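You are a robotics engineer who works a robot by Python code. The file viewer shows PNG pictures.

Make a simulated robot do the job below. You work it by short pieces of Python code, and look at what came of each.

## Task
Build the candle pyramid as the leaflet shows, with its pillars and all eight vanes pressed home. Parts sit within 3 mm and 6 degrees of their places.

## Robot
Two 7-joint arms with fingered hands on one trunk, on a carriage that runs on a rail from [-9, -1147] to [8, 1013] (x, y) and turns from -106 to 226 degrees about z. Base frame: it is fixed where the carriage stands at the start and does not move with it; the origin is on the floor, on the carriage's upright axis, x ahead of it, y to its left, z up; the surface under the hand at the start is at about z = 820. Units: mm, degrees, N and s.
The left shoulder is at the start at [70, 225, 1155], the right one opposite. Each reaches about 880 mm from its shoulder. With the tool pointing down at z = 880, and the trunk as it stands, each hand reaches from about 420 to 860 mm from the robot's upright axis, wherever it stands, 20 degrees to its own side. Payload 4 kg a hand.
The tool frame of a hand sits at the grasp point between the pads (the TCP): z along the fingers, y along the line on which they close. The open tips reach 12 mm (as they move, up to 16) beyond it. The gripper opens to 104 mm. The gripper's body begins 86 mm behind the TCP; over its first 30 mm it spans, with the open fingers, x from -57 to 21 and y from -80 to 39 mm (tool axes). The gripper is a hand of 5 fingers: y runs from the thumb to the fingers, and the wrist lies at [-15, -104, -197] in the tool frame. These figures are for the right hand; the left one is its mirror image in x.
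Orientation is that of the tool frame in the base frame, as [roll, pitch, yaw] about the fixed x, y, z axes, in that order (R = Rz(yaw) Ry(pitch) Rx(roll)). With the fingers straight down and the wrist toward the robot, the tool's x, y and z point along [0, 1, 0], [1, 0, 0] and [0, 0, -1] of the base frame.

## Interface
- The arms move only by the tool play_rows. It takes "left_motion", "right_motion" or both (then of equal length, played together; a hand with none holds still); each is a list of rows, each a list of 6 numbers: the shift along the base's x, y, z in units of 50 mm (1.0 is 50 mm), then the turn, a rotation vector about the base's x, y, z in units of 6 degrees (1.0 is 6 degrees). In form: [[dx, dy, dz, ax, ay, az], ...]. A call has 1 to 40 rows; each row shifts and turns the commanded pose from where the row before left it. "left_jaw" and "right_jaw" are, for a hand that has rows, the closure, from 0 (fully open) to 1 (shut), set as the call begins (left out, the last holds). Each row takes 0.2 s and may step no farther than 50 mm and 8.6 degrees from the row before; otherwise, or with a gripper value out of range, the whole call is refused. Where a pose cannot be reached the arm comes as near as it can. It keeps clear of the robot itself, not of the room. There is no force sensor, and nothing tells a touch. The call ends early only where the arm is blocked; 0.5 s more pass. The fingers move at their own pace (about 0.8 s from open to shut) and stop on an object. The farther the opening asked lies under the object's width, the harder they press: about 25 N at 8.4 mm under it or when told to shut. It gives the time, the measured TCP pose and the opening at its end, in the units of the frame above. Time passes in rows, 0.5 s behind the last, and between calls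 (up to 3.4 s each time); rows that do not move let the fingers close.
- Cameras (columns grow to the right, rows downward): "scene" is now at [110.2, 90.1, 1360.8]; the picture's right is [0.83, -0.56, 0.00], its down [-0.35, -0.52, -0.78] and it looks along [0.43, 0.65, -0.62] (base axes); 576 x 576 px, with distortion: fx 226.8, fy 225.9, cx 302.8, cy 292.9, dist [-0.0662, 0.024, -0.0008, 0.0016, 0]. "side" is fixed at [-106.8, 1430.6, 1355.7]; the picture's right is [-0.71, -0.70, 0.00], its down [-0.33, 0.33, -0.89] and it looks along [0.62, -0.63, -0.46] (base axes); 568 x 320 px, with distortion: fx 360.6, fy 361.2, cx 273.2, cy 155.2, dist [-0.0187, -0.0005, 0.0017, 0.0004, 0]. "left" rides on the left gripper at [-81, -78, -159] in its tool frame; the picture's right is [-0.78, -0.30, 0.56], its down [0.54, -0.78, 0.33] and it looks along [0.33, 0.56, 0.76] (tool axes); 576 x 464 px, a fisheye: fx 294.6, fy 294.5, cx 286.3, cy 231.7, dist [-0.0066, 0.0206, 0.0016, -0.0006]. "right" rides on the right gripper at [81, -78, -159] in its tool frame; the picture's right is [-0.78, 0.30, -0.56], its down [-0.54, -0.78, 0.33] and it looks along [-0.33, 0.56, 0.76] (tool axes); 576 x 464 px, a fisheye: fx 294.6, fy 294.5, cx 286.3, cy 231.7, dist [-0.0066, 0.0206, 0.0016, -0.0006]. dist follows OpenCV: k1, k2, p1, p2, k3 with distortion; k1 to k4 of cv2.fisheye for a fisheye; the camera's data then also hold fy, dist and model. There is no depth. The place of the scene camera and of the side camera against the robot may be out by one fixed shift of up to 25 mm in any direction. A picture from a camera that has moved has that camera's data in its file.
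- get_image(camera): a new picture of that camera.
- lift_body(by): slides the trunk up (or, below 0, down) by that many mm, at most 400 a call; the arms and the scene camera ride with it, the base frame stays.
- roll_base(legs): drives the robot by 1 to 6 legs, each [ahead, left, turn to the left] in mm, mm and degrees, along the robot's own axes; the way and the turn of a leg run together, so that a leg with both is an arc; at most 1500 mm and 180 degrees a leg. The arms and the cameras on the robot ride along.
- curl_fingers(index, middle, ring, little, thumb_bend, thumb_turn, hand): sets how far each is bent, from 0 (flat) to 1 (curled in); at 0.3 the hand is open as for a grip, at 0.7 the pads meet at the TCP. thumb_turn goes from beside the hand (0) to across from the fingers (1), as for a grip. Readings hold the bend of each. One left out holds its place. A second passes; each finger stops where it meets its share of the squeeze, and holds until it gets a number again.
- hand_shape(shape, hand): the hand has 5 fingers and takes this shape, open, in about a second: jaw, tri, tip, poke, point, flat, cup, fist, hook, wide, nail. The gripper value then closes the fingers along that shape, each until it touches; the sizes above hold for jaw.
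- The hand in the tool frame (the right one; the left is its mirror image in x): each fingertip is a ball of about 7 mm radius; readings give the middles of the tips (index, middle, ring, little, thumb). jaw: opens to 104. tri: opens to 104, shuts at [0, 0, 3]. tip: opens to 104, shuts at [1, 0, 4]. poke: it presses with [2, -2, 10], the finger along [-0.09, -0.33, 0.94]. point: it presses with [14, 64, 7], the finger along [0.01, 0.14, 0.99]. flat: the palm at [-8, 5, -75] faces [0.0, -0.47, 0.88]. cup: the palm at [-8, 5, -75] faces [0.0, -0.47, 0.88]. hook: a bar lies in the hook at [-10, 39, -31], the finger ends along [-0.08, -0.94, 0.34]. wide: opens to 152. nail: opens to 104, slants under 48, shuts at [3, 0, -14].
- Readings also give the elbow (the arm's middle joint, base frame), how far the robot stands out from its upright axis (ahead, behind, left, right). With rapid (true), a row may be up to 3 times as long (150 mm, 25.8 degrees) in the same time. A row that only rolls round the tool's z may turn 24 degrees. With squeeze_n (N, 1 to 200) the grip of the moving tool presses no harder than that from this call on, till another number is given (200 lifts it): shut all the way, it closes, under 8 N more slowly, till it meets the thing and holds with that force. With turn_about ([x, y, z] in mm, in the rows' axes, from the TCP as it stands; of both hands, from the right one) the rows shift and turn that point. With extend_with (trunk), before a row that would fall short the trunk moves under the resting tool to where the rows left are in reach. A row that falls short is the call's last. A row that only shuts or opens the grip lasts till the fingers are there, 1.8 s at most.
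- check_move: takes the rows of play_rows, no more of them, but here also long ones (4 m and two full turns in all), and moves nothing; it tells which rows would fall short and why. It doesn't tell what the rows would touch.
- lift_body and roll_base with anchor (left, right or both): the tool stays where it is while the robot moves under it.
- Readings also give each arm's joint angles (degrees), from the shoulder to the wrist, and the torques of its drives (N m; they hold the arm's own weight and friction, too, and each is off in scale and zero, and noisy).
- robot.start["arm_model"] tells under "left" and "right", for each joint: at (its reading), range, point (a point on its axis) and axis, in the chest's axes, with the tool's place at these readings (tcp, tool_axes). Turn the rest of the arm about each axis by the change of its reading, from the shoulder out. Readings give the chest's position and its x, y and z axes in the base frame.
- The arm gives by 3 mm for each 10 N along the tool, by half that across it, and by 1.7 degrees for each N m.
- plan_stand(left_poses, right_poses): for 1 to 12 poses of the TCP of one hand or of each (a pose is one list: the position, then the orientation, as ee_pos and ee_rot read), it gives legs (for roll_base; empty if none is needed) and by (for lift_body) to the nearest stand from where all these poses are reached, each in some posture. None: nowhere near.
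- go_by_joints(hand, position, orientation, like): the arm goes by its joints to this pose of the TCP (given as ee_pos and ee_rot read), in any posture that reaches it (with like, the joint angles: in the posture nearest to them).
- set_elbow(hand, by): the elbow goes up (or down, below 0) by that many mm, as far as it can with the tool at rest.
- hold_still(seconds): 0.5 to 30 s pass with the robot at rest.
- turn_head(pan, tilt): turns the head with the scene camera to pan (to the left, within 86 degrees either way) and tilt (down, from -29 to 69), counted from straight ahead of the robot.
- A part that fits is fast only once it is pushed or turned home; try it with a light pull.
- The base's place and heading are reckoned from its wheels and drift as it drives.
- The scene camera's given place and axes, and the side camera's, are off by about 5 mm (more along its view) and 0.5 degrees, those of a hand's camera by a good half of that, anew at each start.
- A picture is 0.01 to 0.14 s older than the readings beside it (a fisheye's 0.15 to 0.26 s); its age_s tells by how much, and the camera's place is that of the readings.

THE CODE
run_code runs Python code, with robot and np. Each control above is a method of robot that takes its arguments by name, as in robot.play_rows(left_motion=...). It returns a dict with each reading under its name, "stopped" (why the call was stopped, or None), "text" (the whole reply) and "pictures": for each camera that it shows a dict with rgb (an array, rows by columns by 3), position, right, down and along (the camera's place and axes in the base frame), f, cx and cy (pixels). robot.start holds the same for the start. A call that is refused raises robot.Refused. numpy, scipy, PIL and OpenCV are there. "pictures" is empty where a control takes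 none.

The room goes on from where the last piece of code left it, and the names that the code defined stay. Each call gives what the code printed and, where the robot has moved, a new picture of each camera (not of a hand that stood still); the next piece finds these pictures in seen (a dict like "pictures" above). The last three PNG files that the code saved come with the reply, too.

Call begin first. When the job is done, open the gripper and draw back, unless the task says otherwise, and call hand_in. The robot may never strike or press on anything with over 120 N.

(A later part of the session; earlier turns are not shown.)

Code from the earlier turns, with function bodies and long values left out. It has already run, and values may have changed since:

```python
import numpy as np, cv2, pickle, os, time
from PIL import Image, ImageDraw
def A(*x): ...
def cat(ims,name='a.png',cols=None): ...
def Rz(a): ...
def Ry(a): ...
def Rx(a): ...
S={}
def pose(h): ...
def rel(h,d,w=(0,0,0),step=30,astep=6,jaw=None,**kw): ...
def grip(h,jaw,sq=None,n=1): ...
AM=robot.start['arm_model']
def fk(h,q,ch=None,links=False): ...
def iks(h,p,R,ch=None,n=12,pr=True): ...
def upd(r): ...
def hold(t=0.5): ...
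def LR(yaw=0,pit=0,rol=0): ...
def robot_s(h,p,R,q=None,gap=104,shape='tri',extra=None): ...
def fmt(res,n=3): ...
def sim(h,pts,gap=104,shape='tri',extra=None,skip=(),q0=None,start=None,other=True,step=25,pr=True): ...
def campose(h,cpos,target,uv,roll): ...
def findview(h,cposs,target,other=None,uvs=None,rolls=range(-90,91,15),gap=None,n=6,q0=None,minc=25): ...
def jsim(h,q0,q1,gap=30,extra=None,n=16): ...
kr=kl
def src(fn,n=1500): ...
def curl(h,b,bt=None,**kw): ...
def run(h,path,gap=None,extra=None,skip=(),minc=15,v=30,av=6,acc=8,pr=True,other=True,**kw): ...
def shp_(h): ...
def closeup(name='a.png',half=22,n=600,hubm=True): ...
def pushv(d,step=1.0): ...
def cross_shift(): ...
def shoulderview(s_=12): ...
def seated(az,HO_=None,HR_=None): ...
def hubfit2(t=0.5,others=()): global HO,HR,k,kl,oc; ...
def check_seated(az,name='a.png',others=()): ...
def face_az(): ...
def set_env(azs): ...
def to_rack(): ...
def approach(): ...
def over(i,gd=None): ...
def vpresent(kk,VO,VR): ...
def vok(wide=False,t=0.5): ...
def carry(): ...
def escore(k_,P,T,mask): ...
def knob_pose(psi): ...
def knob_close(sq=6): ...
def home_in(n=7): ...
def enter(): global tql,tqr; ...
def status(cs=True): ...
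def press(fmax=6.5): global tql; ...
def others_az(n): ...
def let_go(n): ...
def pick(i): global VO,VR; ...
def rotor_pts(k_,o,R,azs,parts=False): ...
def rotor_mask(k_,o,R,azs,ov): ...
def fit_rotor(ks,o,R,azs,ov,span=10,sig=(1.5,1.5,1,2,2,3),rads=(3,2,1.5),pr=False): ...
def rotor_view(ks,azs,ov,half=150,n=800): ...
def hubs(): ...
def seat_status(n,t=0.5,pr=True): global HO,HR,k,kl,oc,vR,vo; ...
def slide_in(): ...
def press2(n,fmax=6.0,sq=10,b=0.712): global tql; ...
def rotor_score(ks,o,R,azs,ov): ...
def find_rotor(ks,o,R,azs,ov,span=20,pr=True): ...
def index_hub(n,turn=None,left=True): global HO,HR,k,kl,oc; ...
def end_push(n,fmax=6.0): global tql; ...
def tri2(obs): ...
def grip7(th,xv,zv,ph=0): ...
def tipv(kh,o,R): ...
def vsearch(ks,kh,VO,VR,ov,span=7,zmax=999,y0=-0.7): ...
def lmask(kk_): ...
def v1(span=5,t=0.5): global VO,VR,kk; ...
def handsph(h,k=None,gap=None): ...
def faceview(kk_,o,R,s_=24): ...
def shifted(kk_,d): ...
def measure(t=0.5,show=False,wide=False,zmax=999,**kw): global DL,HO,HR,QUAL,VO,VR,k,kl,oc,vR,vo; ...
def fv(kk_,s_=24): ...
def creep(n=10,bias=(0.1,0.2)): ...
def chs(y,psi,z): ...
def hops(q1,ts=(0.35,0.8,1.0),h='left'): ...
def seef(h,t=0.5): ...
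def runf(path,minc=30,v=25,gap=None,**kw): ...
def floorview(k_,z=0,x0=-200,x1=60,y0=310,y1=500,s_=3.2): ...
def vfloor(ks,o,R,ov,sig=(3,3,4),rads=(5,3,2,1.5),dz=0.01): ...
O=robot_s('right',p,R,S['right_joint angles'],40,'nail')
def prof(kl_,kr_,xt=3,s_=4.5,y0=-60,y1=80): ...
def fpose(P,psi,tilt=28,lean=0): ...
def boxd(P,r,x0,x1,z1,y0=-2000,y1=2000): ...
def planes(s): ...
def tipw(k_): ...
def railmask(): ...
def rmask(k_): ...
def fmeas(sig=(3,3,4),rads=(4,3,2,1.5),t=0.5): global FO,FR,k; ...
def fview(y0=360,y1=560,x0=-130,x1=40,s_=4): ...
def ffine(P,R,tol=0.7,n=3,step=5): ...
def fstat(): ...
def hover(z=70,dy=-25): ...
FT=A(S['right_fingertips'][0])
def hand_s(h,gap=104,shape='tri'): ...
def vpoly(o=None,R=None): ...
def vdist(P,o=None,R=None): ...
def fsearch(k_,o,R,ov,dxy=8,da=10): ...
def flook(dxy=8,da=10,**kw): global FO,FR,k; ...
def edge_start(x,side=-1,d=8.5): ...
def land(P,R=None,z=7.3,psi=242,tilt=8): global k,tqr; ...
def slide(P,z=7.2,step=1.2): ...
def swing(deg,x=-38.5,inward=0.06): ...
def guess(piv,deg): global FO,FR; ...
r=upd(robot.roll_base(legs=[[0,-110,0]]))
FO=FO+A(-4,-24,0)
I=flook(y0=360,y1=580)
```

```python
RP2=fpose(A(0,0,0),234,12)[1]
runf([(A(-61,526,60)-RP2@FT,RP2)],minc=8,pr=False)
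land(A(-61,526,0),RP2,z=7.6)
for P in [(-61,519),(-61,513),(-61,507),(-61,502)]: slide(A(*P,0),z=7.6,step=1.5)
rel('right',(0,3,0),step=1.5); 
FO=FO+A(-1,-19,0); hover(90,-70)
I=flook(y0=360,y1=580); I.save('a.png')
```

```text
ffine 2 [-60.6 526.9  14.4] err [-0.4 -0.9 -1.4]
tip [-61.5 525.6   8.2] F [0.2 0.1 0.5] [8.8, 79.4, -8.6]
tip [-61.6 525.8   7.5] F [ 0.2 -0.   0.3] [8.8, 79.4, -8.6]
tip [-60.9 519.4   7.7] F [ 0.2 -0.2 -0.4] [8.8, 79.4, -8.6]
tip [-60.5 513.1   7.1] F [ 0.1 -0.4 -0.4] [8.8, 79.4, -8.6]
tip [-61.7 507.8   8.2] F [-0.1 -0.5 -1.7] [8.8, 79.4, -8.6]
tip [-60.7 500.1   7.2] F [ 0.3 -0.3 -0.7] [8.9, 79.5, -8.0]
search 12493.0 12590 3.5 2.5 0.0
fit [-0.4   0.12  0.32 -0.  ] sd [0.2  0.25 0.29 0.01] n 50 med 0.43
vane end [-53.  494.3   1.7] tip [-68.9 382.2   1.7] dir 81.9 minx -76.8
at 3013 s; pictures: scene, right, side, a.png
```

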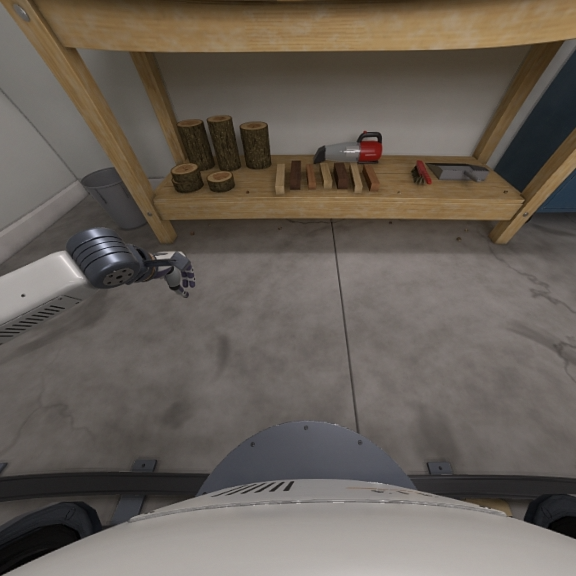

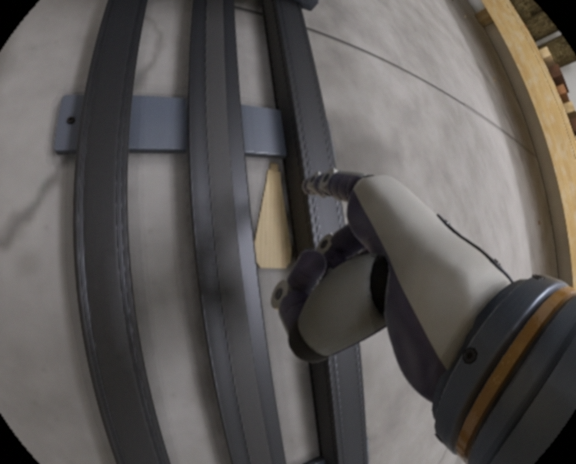

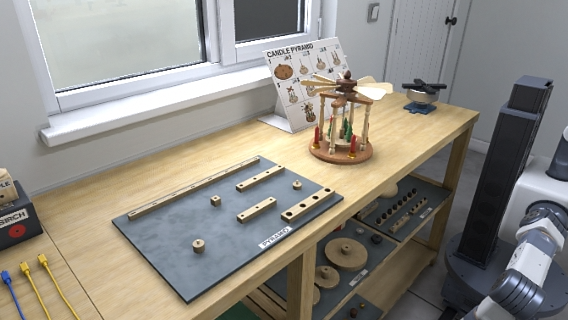

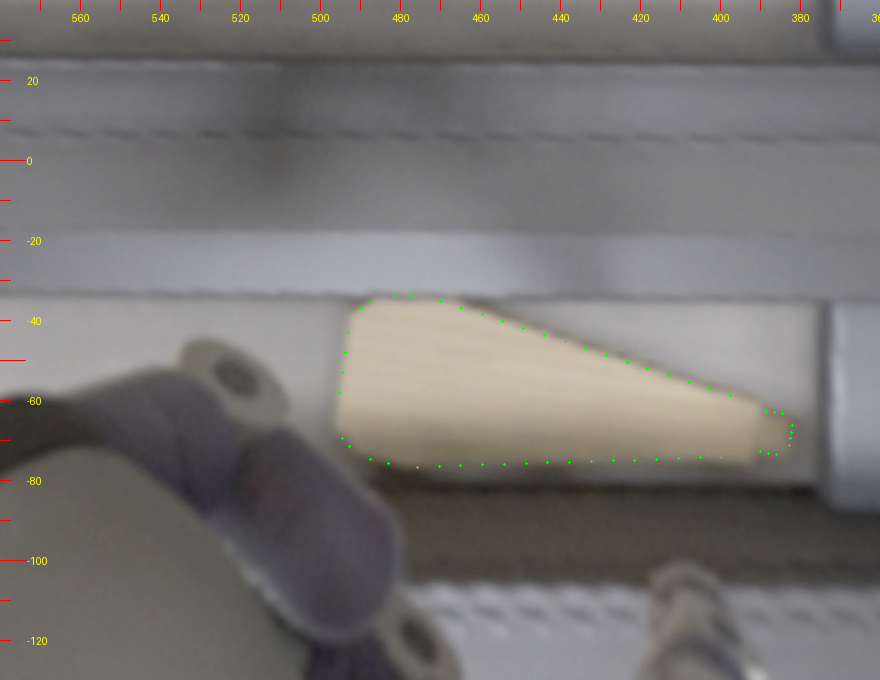

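```python
for n in ['iks','ik','jsim','hops','gj','LR','hand_s1','robot_s','chs']:
    try: src(n)
    except Exception as e: print(n,'ERR',e)
print(np.array(AM['right']['range']).tolist(), S['trunk travel left (down, up)'], S['right_fingertips'], S['right_bend'])
```

```text
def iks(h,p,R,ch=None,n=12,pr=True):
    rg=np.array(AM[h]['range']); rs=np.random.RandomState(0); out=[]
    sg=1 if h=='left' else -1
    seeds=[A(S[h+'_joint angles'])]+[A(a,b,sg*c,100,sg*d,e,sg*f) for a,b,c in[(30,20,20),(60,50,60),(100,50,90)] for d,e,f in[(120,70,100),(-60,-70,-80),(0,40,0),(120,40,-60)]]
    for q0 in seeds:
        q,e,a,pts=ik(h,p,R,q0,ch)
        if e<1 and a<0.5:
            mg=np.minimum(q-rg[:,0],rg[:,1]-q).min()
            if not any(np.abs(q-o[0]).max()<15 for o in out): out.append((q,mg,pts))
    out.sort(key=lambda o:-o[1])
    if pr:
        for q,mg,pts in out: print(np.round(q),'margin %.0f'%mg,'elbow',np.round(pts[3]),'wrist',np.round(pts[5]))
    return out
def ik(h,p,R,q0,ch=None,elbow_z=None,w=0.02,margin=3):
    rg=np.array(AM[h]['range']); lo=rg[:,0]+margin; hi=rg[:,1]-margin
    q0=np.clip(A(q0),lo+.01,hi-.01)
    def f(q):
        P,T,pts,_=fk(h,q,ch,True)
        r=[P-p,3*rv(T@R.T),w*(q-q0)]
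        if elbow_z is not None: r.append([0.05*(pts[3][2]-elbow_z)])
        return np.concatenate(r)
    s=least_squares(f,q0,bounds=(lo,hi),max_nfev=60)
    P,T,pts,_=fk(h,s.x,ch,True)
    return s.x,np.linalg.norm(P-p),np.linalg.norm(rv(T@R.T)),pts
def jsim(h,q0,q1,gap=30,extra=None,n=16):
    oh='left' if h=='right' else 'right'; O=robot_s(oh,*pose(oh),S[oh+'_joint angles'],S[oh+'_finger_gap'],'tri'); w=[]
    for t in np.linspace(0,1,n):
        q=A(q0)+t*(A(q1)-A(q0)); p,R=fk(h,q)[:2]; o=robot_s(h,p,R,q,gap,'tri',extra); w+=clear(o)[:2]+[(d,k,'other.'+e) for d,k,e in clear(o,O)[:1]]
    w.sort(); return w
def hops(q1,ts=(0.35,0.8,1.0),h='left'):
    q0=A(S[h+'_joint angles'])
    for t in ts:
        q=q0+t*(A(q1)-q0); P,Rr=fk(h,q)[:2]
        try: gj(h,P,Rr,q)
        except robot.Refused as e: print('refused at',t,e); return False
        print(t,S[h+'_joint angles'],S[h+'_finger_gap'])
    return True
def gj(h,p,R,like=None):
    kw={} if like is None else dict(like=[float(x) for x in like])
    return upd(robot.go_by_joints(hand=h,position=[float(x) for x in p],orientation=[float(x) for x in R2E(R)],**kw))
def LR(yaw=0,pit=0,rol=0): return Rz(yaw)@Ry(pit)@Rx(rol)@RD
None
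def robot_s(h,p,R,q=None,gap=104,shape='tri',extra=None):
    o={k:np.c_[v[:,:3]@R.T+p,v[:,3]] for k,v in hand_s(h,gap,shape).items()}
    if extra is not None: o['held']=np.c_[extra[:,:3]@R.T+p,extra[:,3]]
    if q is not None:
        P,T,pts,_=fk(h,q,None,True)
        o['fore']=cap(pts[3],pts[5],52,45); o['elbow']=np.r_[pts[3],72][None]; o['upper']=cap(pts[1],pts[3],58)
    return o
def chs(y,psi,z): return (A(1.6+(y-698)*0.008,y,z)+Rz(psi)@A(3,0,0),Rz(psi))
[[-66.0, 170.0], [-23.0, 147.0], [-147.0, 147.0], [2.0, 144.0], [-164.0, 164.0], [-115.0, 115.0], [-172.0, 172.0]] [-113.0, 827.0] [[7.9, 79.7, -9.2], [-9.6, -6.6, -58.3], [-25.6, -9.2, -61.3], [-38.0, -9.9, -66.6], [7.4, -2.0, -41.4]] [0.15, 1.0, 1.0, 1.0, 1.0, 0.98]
at 3013 s; pictures: none, as the robot has not moved
```

```python
NT=A(3,28,-14)   # index tip in nail shape, about
for psi in (82,):
  for tl,P in [(0,A(-53,505,7)),(15,A(-55,470,60)),(30,A(-60,430,100))]:
    for lean in (0,-20,20):
        R=Rz(psi-90)@Ry(lean)@LR(90)@Rx(tl); p=P-R@NT
        print('tilt',tl,'lean',lean,'x_t',np.round(R[:,0],2),'z_t',np.round(R[:,2],2)); o=iks('right',p,R)
print(S['right_joint angles'])
```

```text
tilt 0 lean 0 x_t [-0.99  0.14  0.  ] z_t [ 0.  0. -1.]
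[-47.   2.  27.  99. -20. -51.  94.] margin 19 elbow [165. 228. 376.] wrist [-54. 371. 190.]
[-41.  -8.  39.  99. -20. -47.  78.] margin 15 elbow [137. 170. 352.] wrist [-54. 371. 190.]
[-55.  37.  -4.  99. -13. -62. 137.] margin 11 elbow [136. 410. 446.] wrist [-54. 371. 190.]
[-40.  61. -40.  99.  -4. -66. 167.] margin 5 elbow [ 26. 496. 475.] wrist [-53. 371. 190.]
[-44.  -4.  34.  99. 160.  48. -96.] margin 4 elbow [150. 192. 361.] wrist [-54. 371. 190.]
tilt 0 lean -20 x_t [-0.93  0.13 -0.34] z_t [ 0.34 -0.05 -0.94]
[-42.  12.  19.  96. -17. -76.  88.] margin 24 elbow [134. 282. 359.] wrist [-117.  380.  185.]
[-35.  -3.  34.  96. -26. -70.  71.] margin 20 elbow [107. 201. 329.] wrist [-117.  380.  185.]
[  35.   64. -128.   96. -147.   62.   -8.] margin 17 elbow [-157.  502.  479.] wrist [-117.  380.  185.]
[ -4.  68. -77.  96.  26. -70. 156.] margin 16 elbow [-69. 512. 474.] wrist [-117.  380.  185.]
[  11.   68.  -97.   96. -151.   67.  -18.] margin 13 elbow [-101.  512.  477.] wrist [-117.  380.  185.]
[ -11.   67.  -69.   96. -156.   71.  -26.] margin 8 elbow [-55. 510. 472.] wrist [-117.  380.  185.]
[-23. -15.  52.  96. -34. -61.  54.] margin 8 elbow [ 47. 133. 307.] wrist [-117.  380.  185.]
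[-39.   6.  25.  96. 159.  74. -99.] margin 5 elbow [127. 248. 346.] wrist [-117.  380.  185.]
[ -25.   64.  -49.   96. -160.   74.  -33.] margin 4 elbow [-17. 502. 465.] wrist [-117.  380.  185.]
[  26.   67. -116.   96.   32.  -64.  168.] margin 4 elbow [-134.  508.  479.] wrist [-117.  380.  185.]
tilt 0 lean 20 x_t [-0.93  0.13  0.34] z_t [-0.34  0.05 -0.94]
[-49.  53. -34.  94. 149.  62.   9.] margin 15 elbow [ 74. 471. 467.] wrist [  7. 363. 173.]
[-38.  60. -52.  94. 153.  67.  18.] margin 11 elbow [ 28. 491. 466.] wrist [  7. 363. 173.]
[-43. -13.  45.  94.  -9. -20.  78.] margin 10 elbow [144. 144. 363.] wrist [  7. 363. 173.]
[-57.  11.  16.  94. 142.  34. -42.] margin 9 elbow [194. 276. 419.] wrist [  7. 363. 173.]
[-37. -17.  53.  94.   4. -20.  57.] margin 6 elbow [119. 119. 349.] wrist [  7. 363. 173.]
[-59.  35.  -7.  94. -38. -50. 169.] margin 3 elbow [154. 399. 456.] wrist [  7. 363. 173.]
tilt 15 lean 0 x_t [-0.99  0.14  0.  ] z_t [-0.04 -0.26 -0.97]
[-53.   0.  35. 114.   7. -61.  75.] margin 13 elbow [191. 219. 403.] wrist [-48. 388. 271.]
[-36. -17.  55. 114.   5. -64.  46.] margin 6 elbow [115. 122. 346.] wrist [-48. 388. 271.]
[-60.  12.  26. 114.   7. -59.  91.] margin 6 elbow [205. 286. 439.] wrist [-48. 388. 271.]
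tilt 15 lean -20 x_t [-0.93  0.13 -0.34] z_t [ 0.29 -0.3  -0.91]
[   3.   82.  -85.  111. -145.   57.  -24.] margin 19 elbow [-81. 537. 551.] wrist [-121.  398.  265.]
[-36.  -5.  41. 111.  -9. -86.  57.] margin 18 elbow [114. 191. 334.] wrist [-121.  398.  265.]
[  0.  82. -82. 111.  35. -57. 155.] margin 17 elbow [-79. 537. 551.] wrist [-121.  398.  265.]
[-50.  19.  22. 111.   8. -86.  87.] margin 16 elbow [160. 324. 400.] wrist [-121.  398.  265.]
[  47.   79. -134.  111. -144.   52.  -16.] margin 13 elbow [-124.  534.  555.] wrist [-121.  398.  265.]
[  45.   80. -131.  111.   36.  -52.  163.] margin 9 elbow [-120.  534.  555.] wrist [-121.  398.  265.]
[-25. -15.  54. 111. -18. -82.  42.] margin 8 elbow [ 56. 135. 311.] wrist [-121.  398.  265.]
[ -58.   43.    7.  111. -158.   80.  -68.] margin 6 elbow [122. 440. 469.] wrist [-121.  398.  265.]
[ -21.  -17.   59.  111.  160.   81. -142.] margin 4 elbow [ 37. 122. 306.] wrist [-121.  398.  265.]
tilt 15 lean 20 x_t [-0.93  0.13  0.34] z_t [-0.36 -0.21 -0.91]
[-39.  75. -62. 109. 147.  61.  32.] margin 17 elbow [-18. 528. 533.] wrist [ 22. 378. 252.]
[-54. -10.  43. 109.  25. -34.  57.] margin 12 elbow [194. 158. 411.] wrist [ 22. 378. 252.]
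[-57.  71. -40. 109. 146.  57.  25.] margin 9 elbow [ 18. 522. 539.] wrist [ 22. 378. 252.]
[ -58.   -7.   38.  109. -159.   32. -114.] margin 5 elbow [206. 179. 424.] wrist [ 22. 378. 252.]
[-61.  -2.  33. 109.  16. -30.  77.] margin 5 elbow [218. 207. 440.] wrist [ 22. 378. 252.]
tilt 30 lean 0 x_t [-0.99  0.14  0.  ] z_t [-0.07 -0.5  -0.87]
[-35. -17.  62. 122.  19. -85.  38.] margin 6 elbow [109. 124. 341.] wrist [-45. 405. 325.]
[-61.   6.  37. 122.  30. -69.  73.] margin 5 elbow [214. 256. 441.] wrist [-45. 404. 325.]
[ -61.    6.   37.  122. -150.   69. -107.] margin 5 elbow [214. 256. 441.] wrist [-45. 405. 325.]
tilt 30 lean -20 x_t [-0.93  0.13 -0.34] z_t [ 0.22 -0.54 -0.81]
[   6.   92.  -87.  119. -133.   42.  -33.] margin 25 elbow [-78. 544. 608.] wrist [-123.  415.  317.]
[  5.  92. -86. 119.  47. -42. 147.] margin 25 elbow [-78. 544. 608.] wrist [-123.  415.  318.]
[  55.   92. -135.  119.   48.  -44.  145.] margin 12 elbow [-68. 544. 606.] wrist [-123.  415.  318.]
[-55.  23.  28. 119.  29. -92.  87.] margin 11 elbow [171. 346. 427.] wrist [-123.  415.  317.]
[  58.   92. -137.  119. -132.   44.  -35.] margin 10 elbow [-68. 544. 606.] wrist [-123.  415.  317.]
[ -21.  -14.   61.  119.   -9. -102.   34.] margin 9 elbow [ 37. 138. 303.] wrist [-123.  415.  317.]
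[ -58.   28.   25.  119. -147.   89.  -88.] margin 8 elbow [167. 375. 448.] wrist [-123.  416.  317.]
[  -7.  -20.   74.  119.  160.   99. -160.] margin 3 elbow [-36. 108. 294.] wrist [-123.  415.  318.]
tilt 30 lean 20 x_t [-0.93  0.13  0.34] z_t [-0.36 -0.45 -0.81]
[ -12.   86.  -97.  117.  -47.  -55. -132.] margin 27 elbow [-64. 541. 574.] wrist [ 30. 394. 305.]
[-21.  86. -87. 117. 133.  54.  48.] margin 27 elbow [-60. 541. 576.] wrist [ 30. 394. 305.]
[-39.  85. -68. 117. 133.  53.  46.] margin 27 elbow [-52. 541. 578.] wrist [ 30. 394. 305.]
[ -60.   -9.   46.  117. -133.   49. -134.] margin 6 elbow [215. 169. 439.] wrist [ 30. 394. 305.]
[-62.  -8.  44. 117.  47. -47.  48.] margin 4 elbow [219. 176. 444.] wrist [ 30. 394. 305.]
[-40.0, 93.6, -68.5, 93.6, 59.4, 39.0, -24.8]
at 3013 s; pictures: none, as the robot has not moved
```

```python
rel('right',(0,0,60),step=15)
r=upd(robot.lift_body(by=140)); r=upd(robot.roll_base(legs=[[0,150,0]])); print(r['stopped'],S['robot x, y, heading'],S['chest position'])
kl=seef('left',0); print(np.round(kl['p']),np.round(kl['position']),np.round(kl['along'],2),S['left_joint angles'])
Pf,Rf=fk('right',A(32,34,-43,119,21,-91,50))[:2]; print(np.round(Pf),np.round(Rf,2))
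src('findview')
```

```text
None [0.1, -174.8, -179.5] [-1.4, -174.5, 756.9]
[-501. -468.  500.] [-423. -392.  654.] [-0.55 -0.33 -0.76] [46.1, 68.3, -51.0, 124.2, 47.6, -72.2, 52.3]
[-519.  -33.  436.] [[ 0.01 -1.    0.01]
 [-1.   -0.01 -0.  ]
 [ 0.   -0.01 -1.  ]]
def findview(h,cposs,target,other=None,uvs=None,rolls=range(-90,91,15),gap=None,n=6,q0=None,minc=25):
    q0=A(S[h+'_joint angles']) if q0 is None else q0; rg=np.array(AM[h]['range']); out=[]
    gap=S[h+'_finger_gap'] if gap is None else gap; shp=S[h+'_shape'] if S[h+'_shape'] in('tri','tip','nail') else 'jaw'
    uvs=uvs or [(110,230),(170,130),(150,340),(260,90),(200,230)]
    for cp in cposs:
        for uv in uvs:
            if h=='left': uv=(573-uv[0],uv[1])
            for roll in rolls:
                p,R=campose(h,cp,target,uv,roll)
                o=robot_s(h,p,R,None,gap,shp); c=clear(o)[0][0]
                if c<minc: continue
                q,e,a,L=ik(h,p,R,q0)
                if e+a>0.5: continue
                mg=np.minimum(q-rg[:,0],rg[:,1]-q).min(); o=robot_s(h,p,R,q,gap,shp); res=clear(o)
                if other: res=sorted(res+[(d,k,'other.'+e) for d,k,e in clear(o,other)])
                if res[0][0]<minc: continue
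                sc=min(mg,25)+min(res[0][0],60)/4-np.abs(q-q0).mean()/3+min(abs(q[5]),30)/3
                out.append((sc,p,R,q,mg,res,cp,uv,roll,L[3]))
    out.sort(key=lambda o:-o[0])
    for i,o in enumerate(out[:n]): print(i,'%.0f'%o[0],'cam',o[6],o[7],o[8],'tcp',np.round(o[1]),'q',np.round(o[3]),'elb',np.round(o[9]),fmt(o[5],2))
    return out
at 3018 s; pictures: scene, right, left, side
```

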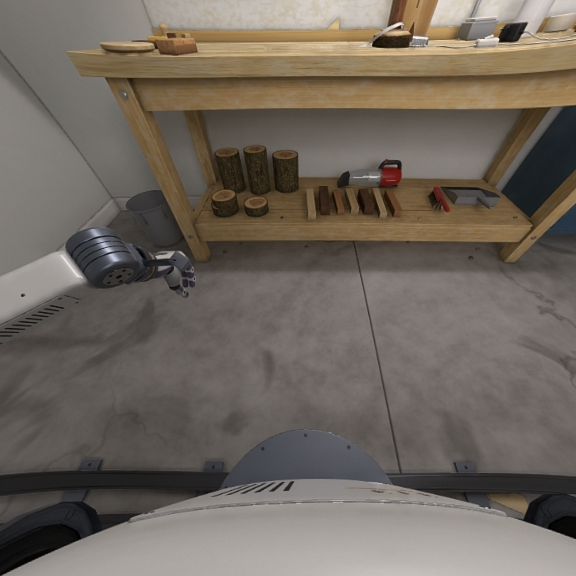

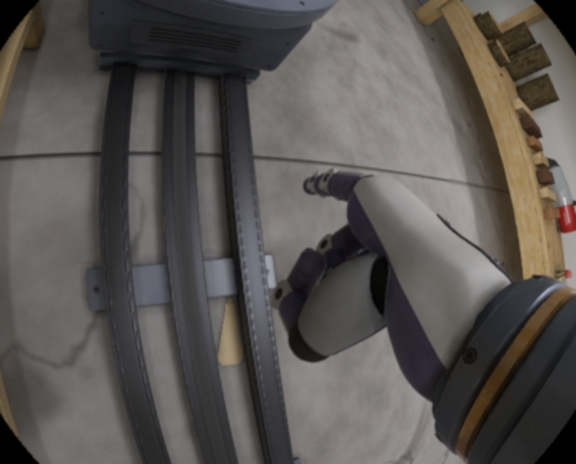

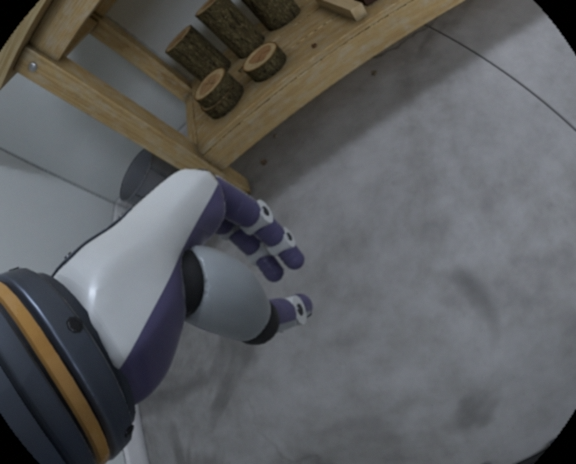

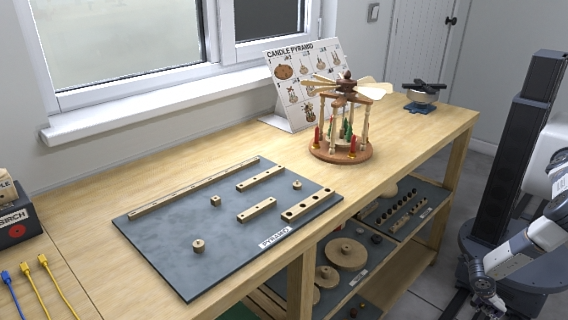

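```python
QF=A(32,34,-43,119,21,-91,50); q0=A(S['right_joint angles']); print(q0)
print(fmt(jsim('right',q0,QF)))
for t in np.linspace(0,1,7): print(round(t,2),np.round(fk('right',q0+t*(QF-q0))[0]))
```

```text
[-40.6 103.6 -74.8 102.6  64.9  45.7 -29.2]
fing-base 84; fing-base 84; fing-base 96
0.0 [ -9. 351. 297.]
0.17 [-45. 254. 227.]
0.33 [-121.  165.  189.]
0.5 [-226.   92.  189.]
0.67 [-342.   36.  232.]
0.83 [-447.   -6.  318.]
1.0 [-519.  -33.  436.]
at 3018 s; pictures: none, as the robot has not moved
```

```python
ok=hops(QF,(0.3,0.55,0.8,1.0),'right')
if ok:
    r=upd(robot.hand_shape(shape='nail',hand='right')); grip('right',0.56,sq=25); print(S['right_fingertips'],S['right_finger_gap'],S['right_bend'])
    RSH=None
    p,R=pose('right'); tgt=p+R@A(3,15,-15)
    O=robot_s('right',p,R,S['right_joint angles'],48,'tri')
    out=findview('left',[tgt+R[:,0]*d for d in (110,130,150)],tgt,other=O,minc=20)
```

```text
0.3 [-22.1, 83.3, -61.9, 108.1, 49.5, 4.7, -3.2] 72.3
0.55 [-1.6, 64.8, -55.9, 111.6, 41.5, -30.3, 13.3] 72.4
0.8 [16.1, 47.0, -47.6, 115.4, 29.9, -64.1, 32.6] 72.4
1.0 [31.2, 33.3, -41.9, 119.1, 20.4, -91.4, 48.9] 72.4
[[1.1, 29.9, -13.9], [-8.9, -4.1, -47.1], [-25.3, -7.2, -56.7], [-37.3, -8.7, -61.8], [0.9, -31.0, -14.9]] 45.8 [0.61, 0.93, 0.95, 0.96, 0.39, 1.0]
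Traceback (most recent call last):
  File "code420", line 7, in <module>
    out=findview('left',[tgt+R[:,0]*d for d in (110,130,150)],tgt,other=O,minc=20)
IndexError: only integers, slices (`:`), ellipsis (`...`), numpy.newaxis (`None`) and integer or boolean arrays are valid indices
at 3027 s; pictures: scene, right, side
```

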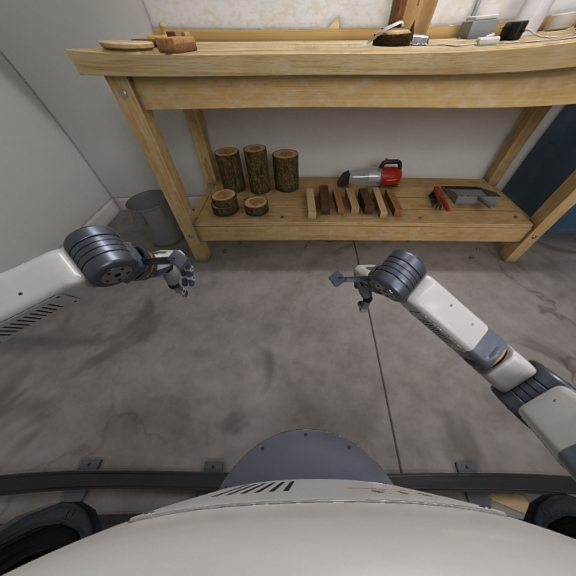

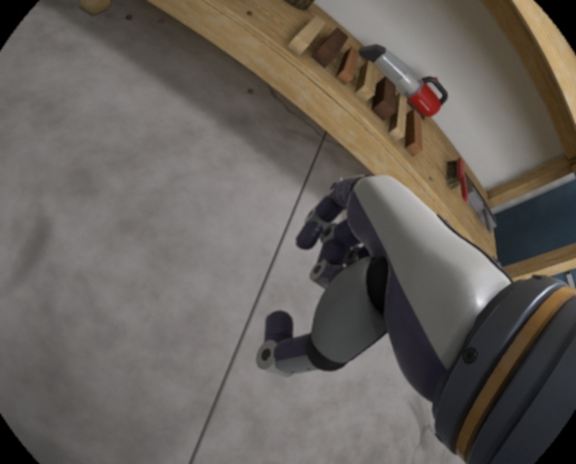

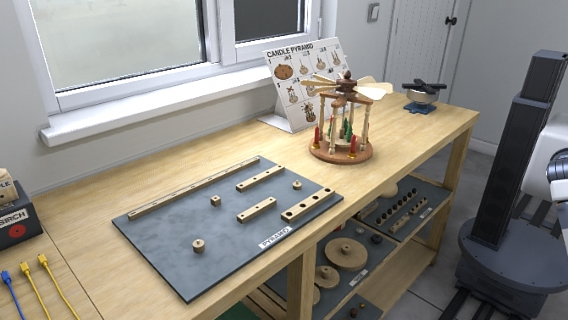

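```python
src('campose'); src('clear')
import traceback
try: campose('left',tgt+R[:,0]*120,tgt,(400,230),0)
except Exception: print(traceback.format_exc())
```

```text
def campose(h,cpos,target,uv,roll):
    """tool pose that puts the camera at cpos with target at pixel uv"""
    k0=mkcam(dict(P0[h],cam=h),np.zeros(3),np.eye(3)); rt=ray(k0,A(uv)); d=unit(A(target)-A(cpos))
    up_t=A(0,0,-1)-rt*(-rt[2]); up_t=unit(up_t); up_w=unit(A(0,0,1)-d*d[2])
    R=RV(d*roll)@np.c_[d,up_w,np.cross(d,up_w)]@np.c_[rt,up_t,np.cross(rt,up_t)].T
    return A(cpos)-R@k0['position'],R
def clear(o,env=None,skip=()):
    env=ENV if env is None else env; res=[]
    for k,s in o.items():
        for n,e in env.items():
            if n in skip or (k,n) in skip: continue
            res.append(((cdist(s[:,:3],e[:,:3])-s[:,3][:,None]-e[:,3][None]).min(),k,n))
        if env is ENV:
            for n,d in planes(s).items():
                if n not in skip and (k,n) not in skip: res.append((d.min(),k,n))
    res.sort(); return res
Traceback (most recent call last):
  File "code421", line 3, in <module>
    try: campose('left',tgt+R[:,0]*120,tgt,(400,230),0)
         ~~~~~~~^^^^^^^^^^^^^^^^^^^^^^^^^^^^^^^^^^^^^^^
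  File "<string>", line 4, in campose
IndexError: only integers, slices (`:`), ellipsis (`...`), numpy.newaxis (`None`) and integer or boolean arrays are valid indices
at 3027 s; pictures: none, as the robot has not moved
```

```python
import types,dis
def uses(name):
    out=[]
    for n_,f_ in list(globals().items()):
        if isinstance(f_,types.FunctionType) and f_.__globals__ is globals():
            def gl(c):
                s={i.argval for i in dis.get_instructions(c) if i.opname=='LOAD_GLOBAL'}
                for x in c.co_consts:
                    if isinstance(x,types.CodeType): s|=gl(x)
                return s
            if name in gl(f_.__code__): out.append(n_)
    return out
for nm in ['P0','ol','P','q','w','I','n0','piv','t_','F_','r','o','R','p','psi','tl','lean','NT','QF','q0','Pf','Rf','ok','tgt','O','out','t','land','slide','swing','guess','vpoly','vdist','edge_start','flook','fsearch']: print(nm,uses(nm))
src('mkcam'); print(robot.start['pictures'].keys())
```

```text
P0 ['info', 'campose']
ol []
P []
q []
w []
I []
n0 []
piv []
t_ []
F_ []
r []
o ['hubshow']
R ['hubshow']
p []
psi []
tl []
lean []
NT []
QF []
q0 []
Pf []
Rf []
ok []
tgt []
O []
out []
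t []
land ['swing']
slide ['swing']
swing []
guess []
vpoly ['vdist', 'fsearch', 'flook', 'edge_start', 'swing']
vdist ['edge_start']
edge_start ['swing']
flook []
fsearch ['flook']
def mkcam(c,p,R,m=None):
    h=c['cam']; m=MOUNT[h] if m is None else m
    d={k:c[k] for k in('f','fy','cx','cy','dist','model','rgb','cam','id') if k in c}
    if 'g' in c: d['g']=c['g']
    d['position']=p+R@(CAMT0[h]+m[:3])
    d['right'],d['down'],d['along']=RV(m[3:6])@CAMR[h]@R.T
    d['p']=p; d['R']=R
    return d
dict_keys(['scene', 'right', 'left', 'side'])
at 3027 s; pictures: none, as the robot has not moved
```

```python
P0=robot.start['pictures']
p,R=pose('right'); tgt=p+R@A(3,15,-15)
out=findview('left',[tgt+R[:,0]*d for d in (100,120,150)],tgt,other=O,minc=20)
```

```text
0 38 cam [-532.69 -186.75  448.11] (463, 230) -90 tcp [-511.  -32.  342.] q [ 26.   8. -47.  65. 100. -38.  30.] elb [-231. -433.  456.] thumb-other.thumb 63; thumb-other.fing 72
1 36 cam [-532.69 -186.75  448.11] (403, 130) -90 tcp [-476.  -35.  352.] q [ 33.   3. -47.  50. 114. -60.   0.] elb [-263. -408.  474.] thumb-other.thumb 62; fing-other.thumb 63
2 36 cam [-532.69 -186.75  448.11] (463, 230) -75 tcp [-539.  -32.  340.] q [ 29.   5. -46.  57. 110. -36.   5.] elb [-245. -418.  463.] thumb-other.fing 67; fing-other.fing 73
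3 35 cam [-533.05 -156.75  448.06] (463, 230) -90 tcp [-512.   -2.  342.] q [ 28.   4. -49.  62.  98. -36.  30.] elb [-238. -411.  458.] thumb-other.thumb 49; thumb-other.fing 62
4 34 cam [-532.69 -186.75  448.11] (403, 130) -75 tcp [-502.  -35.  340.] q [ 36.   1. -47.  42. 116. -60. -18.] elb [-282. -393.  488.] fing-other.fing 61; palm-other.fing 61
5 34 cam [-532.69 -186.75  448.11] (463, 230) -60 tcp [-567.  -33.  345.] q [ 32.   2. -44.  49. 121. -38. -21.] elb [-261. -401.  473.] thumb-other.fing 62; fing-other.fing 71
at 3027 s; pictures: none, as the robot has not moved
```

```python
LV=(out[3][1],out[3][2]); LPARK=pose('left')
run('left',[(A(-510,-300,345),LV[1]),(LV[0]+A(0,-100,0),LV[1]),LV],minc=25,v=80,av=25,acc=25)
kl=seef('left',0.5); kr=seef('right',0)
I=prof(kl,kr,xt=1,s_=6,y0=-70,y1=80); I.save('a.png'); print(S['right_fingertips'])
```

```text
[-510. -300.  345.] q [ 23.  36. -40.  69. 125. -56.  13.] mg 23  elb [-191. -590.  498.] | cam-other.cam 219; fing-other.fing 257; fing-other.thumb 259
[-512. -102.  342.] q [ 28.  19. -52.  70. 113. -38.  25.] mg 40  elb [-231. -497.  470.] | thumb-other.thumb 93; fing-other.fing 93; fing-other.thumb 99
[-512.   -2.  342.] q [ 31.   7. -57.  62. 108. -31.  28.] mg 30  elb [-254. -426.  469.] | thumb-other.thumb 49; thumb-other.fing 63; palm-other.fing 74
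Traceback (most recent call last):
  File "code424", line 2, in <module>
    run('left',[(A(-510,-300,345),LV[1]),(LV[0]+A(0,-100,0),LV[1]),LV],minc=25,v=80,av=25,acc=25)
    ~~~^^^^^^^^^^^^^^^^^^^^^^^^^^^^^^^^^^^^^^^^^^^^^^^^^^^^^^^^^^^^^^^^^^^^^^^^^^^^^^^^^^^^^^^^^^
  File "code282", line 7, in run
    r=smooth(h,path,v=v,av=av,acc=acc,**kw)
  File "code51", line 21, in smooth
    r=play(h,rows[i:i+40],jaw,**kw)
Refused: row 2 steps farther than a row can; nothing moved
at 3027 s; pictures: scene, side
```

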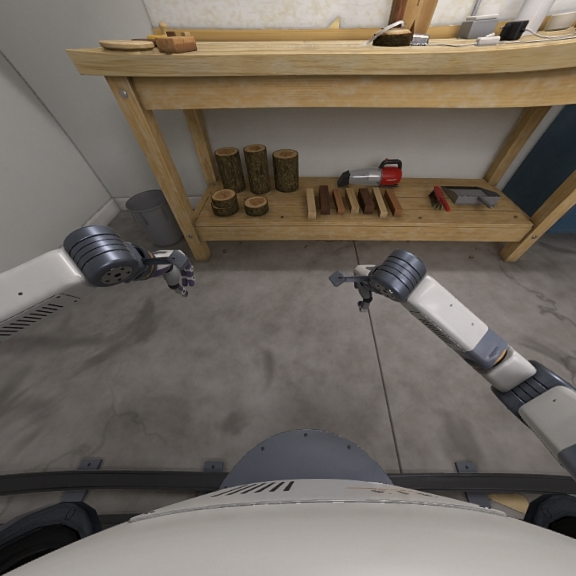

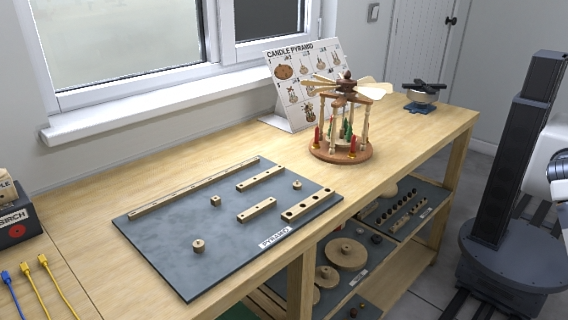

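```python
run('left',[(A(-510,-300,345),LV[1]),(LV[0]+A(0,-100,0),LV[1]),LV],minc=25,pr=False)
kl=seef('left',0.5); kr=seef('right',0)
I=prof(kl,kr,xt=1,s_=6,y0=-70,y1=80); I.save('a.png'); print(S['right_fingertips'])
```

```text
[[1.1, 29.9, -13.9], [-8.9, -4.1, -47.1], [-25.3, -7.2, -56.7], [-37.3, -8.7, -61.8], [0.9, -31.0, -14.9]]
at 3034 s; pictures: scene, left, side, a.png
```

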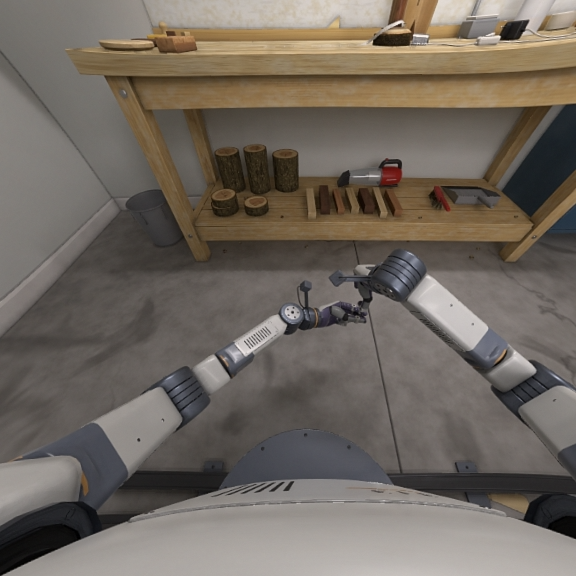

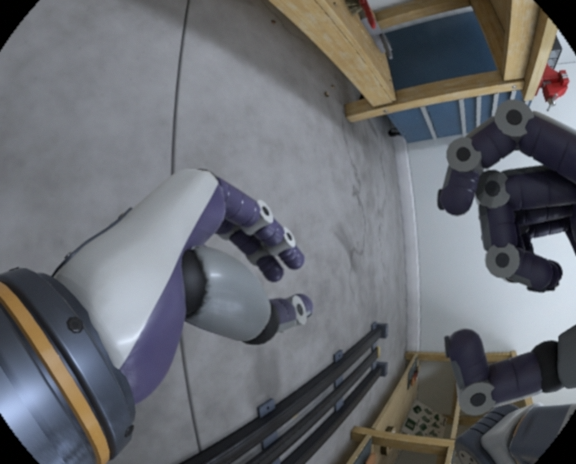

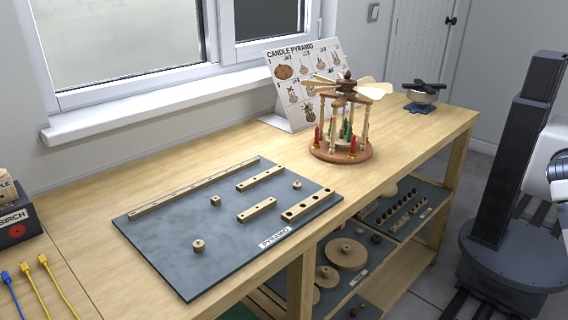

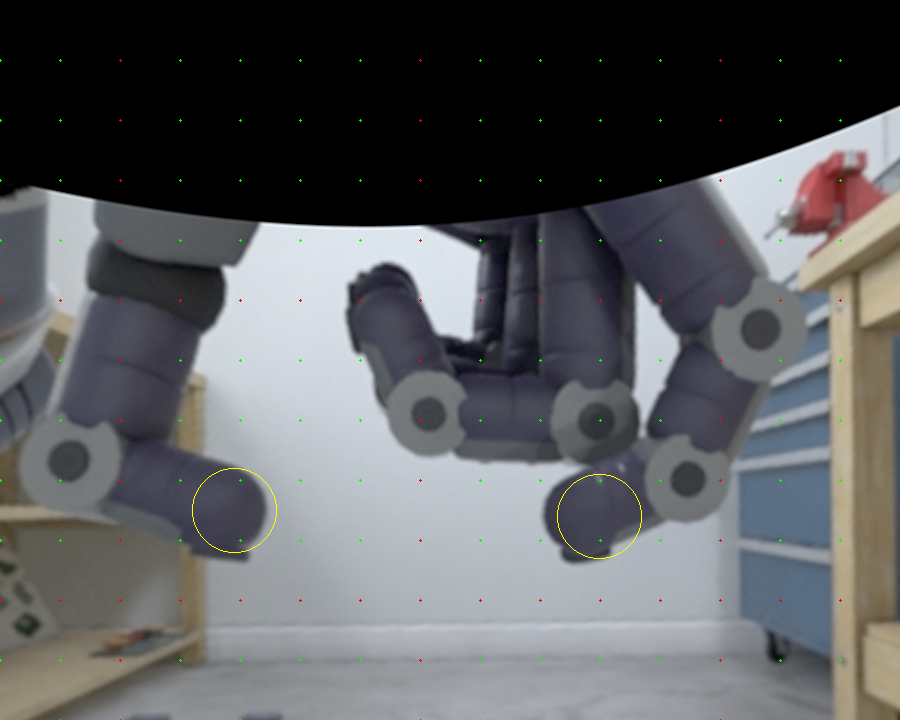

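```python
def cf(**kw):
    r=upd(robot.curl_fingers(hand='right',**{a:float(b) for a,b in kw.items()})); print(kw,S['right_fingertips'],S['right_bend']); return r
def shot(xt=2,s_=4,y0=-100,y1=125):
    kl=seef('left',0.5); kr=seef('right',0); return prof(kl,kr,xt=xt,s_=s_,y0=y0,y1=y1)
grip('right',0.86,sq=25); hold(0.5); print(S['right_fingertips'],S['right_finger_gap'],S['right_bend'])
I1=shot()
cf(thumb_bend=0.0); cf(middle=0.0); I2=shot()
cf(thumb_turn=0.5); cf(thumb_turn=0.0); I3=shot()
cat([I1,I2,I3],1).save('a.png') if False else None
W_=Image.new('RGB',(I1.width,I1.height*3))
for i,I in enumerate((I1,I2,I3)): W_.paste(I,(0,i*I1.height))
W_.save('a.png')
```

```text
[[2.9, 14.1, -14.1], [-8.4, -3.8, -46.9], [-25.0, -7.1, -55.1], [-35.5, -7.7, -61.7], [1.6, -15.3, -15.2]] 14.6 [0.73, 0.93, 0.95, 0.96, 0.5, 1.0]
{'thumb_bend': 0.0} [[2.9, 14.1, -14.1], [-8.4, -3.8, -46.9], [-25.0, -7.1, -55.1], [-35.5, -7.7, -61.7], [-14.4, -67.4, -3.9]] [0.73, 0.93, 0.95, 0.96, 0.08, 1.0]
{'middle': 0.0} [[3.4, 14.8, -12.8], [-10.1, 9.7, -20.6], [-25.0, -7.1, -55.1], [-35.5, -7.7, -61.7], [-15.8, -76.0, -8.9]] [0.73, 0.76, 0.95, 0.96, 0.0, 1.0]
{'thumb_turn': 0.5} [[1.5, 14.1, -14.3], [-10.7, 71.9, -7.0], [-25.0, -7.1, -55.1], [-35.5, -7.7, -61.7], [27.4, -77.0, -9.2]] [0.73, 0.23, 0.95, 0.96, 0.07, 0.8]
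{'thumb_turn': 0.0} [[1.5, 14.1, -14.3], [-11.0, 91.9, -10.2], [-25.0, -7.1, -55.1], [-35.5, -7.7, -61.7], [78.3, -70.0, -36.1]] [0.73, 0.1, 0.95, 0.96, 0.04, 0.44]
at 3043 s; pictures: scene, right, side, a.png
```

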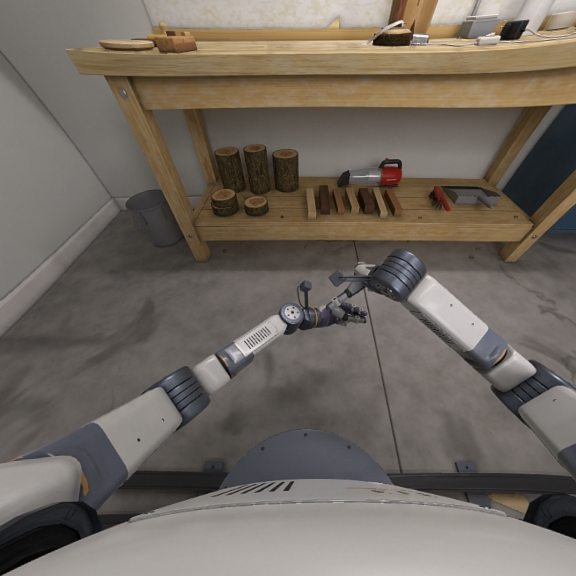

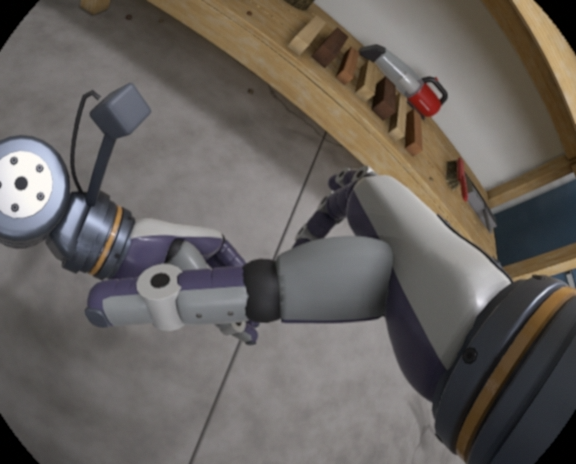

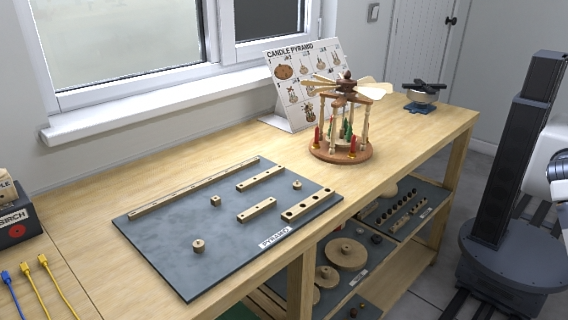

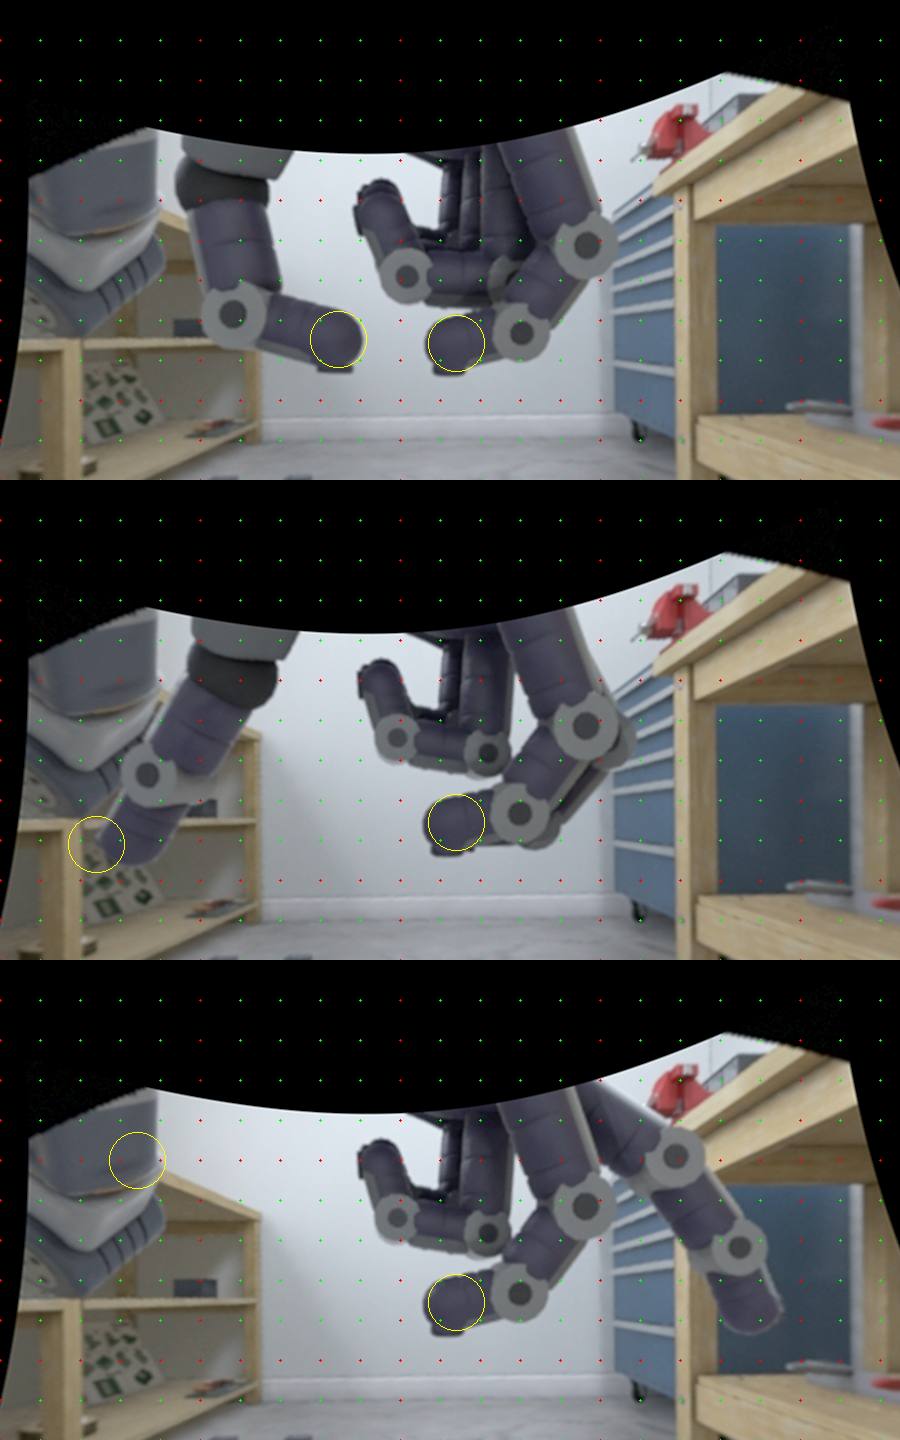

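```python
hold(1.5); print(S['right_fingertips'],S['right_bend'])
cf(middle=0.0); hold(1.0); print(S['right_fingertips'],S['right_bend'])
shot().save('a.png')
```

```text
[[1.5, 14.1, -14.3], [-11.3, 106.0, -18.8], [-25.0, -7.1, -55.1], [-35.5, -7.7, -61.7], [107.1, -45.5, -89.1]] [0.73, 0.0, 0.95, 0.96, 0.02, 0.0]
{'middle': 0.0} [[1.5, 14.1, -14.3], [-11.3, 106.0, -18.8], [-25.0, -7.1, -55.1], [-35.5, -7.7, -61.7], [107.1, -45.5, -89.1]] [0.73, 0.0, 0.95, 0.96, 0.02, 0.0]
[[1.5, 14.1, -14.3], [-11.3, 106.0, -18.8], [-25.0, -7.1, -55.1], [-35.5, -7.7, -61.7], [107.1, -45.5, -89.1]] [0.73, 0.0, 0.95, 0.96, 0.02, 0.0]
at 3046 s; pictures: scene, right, side, a.png
```

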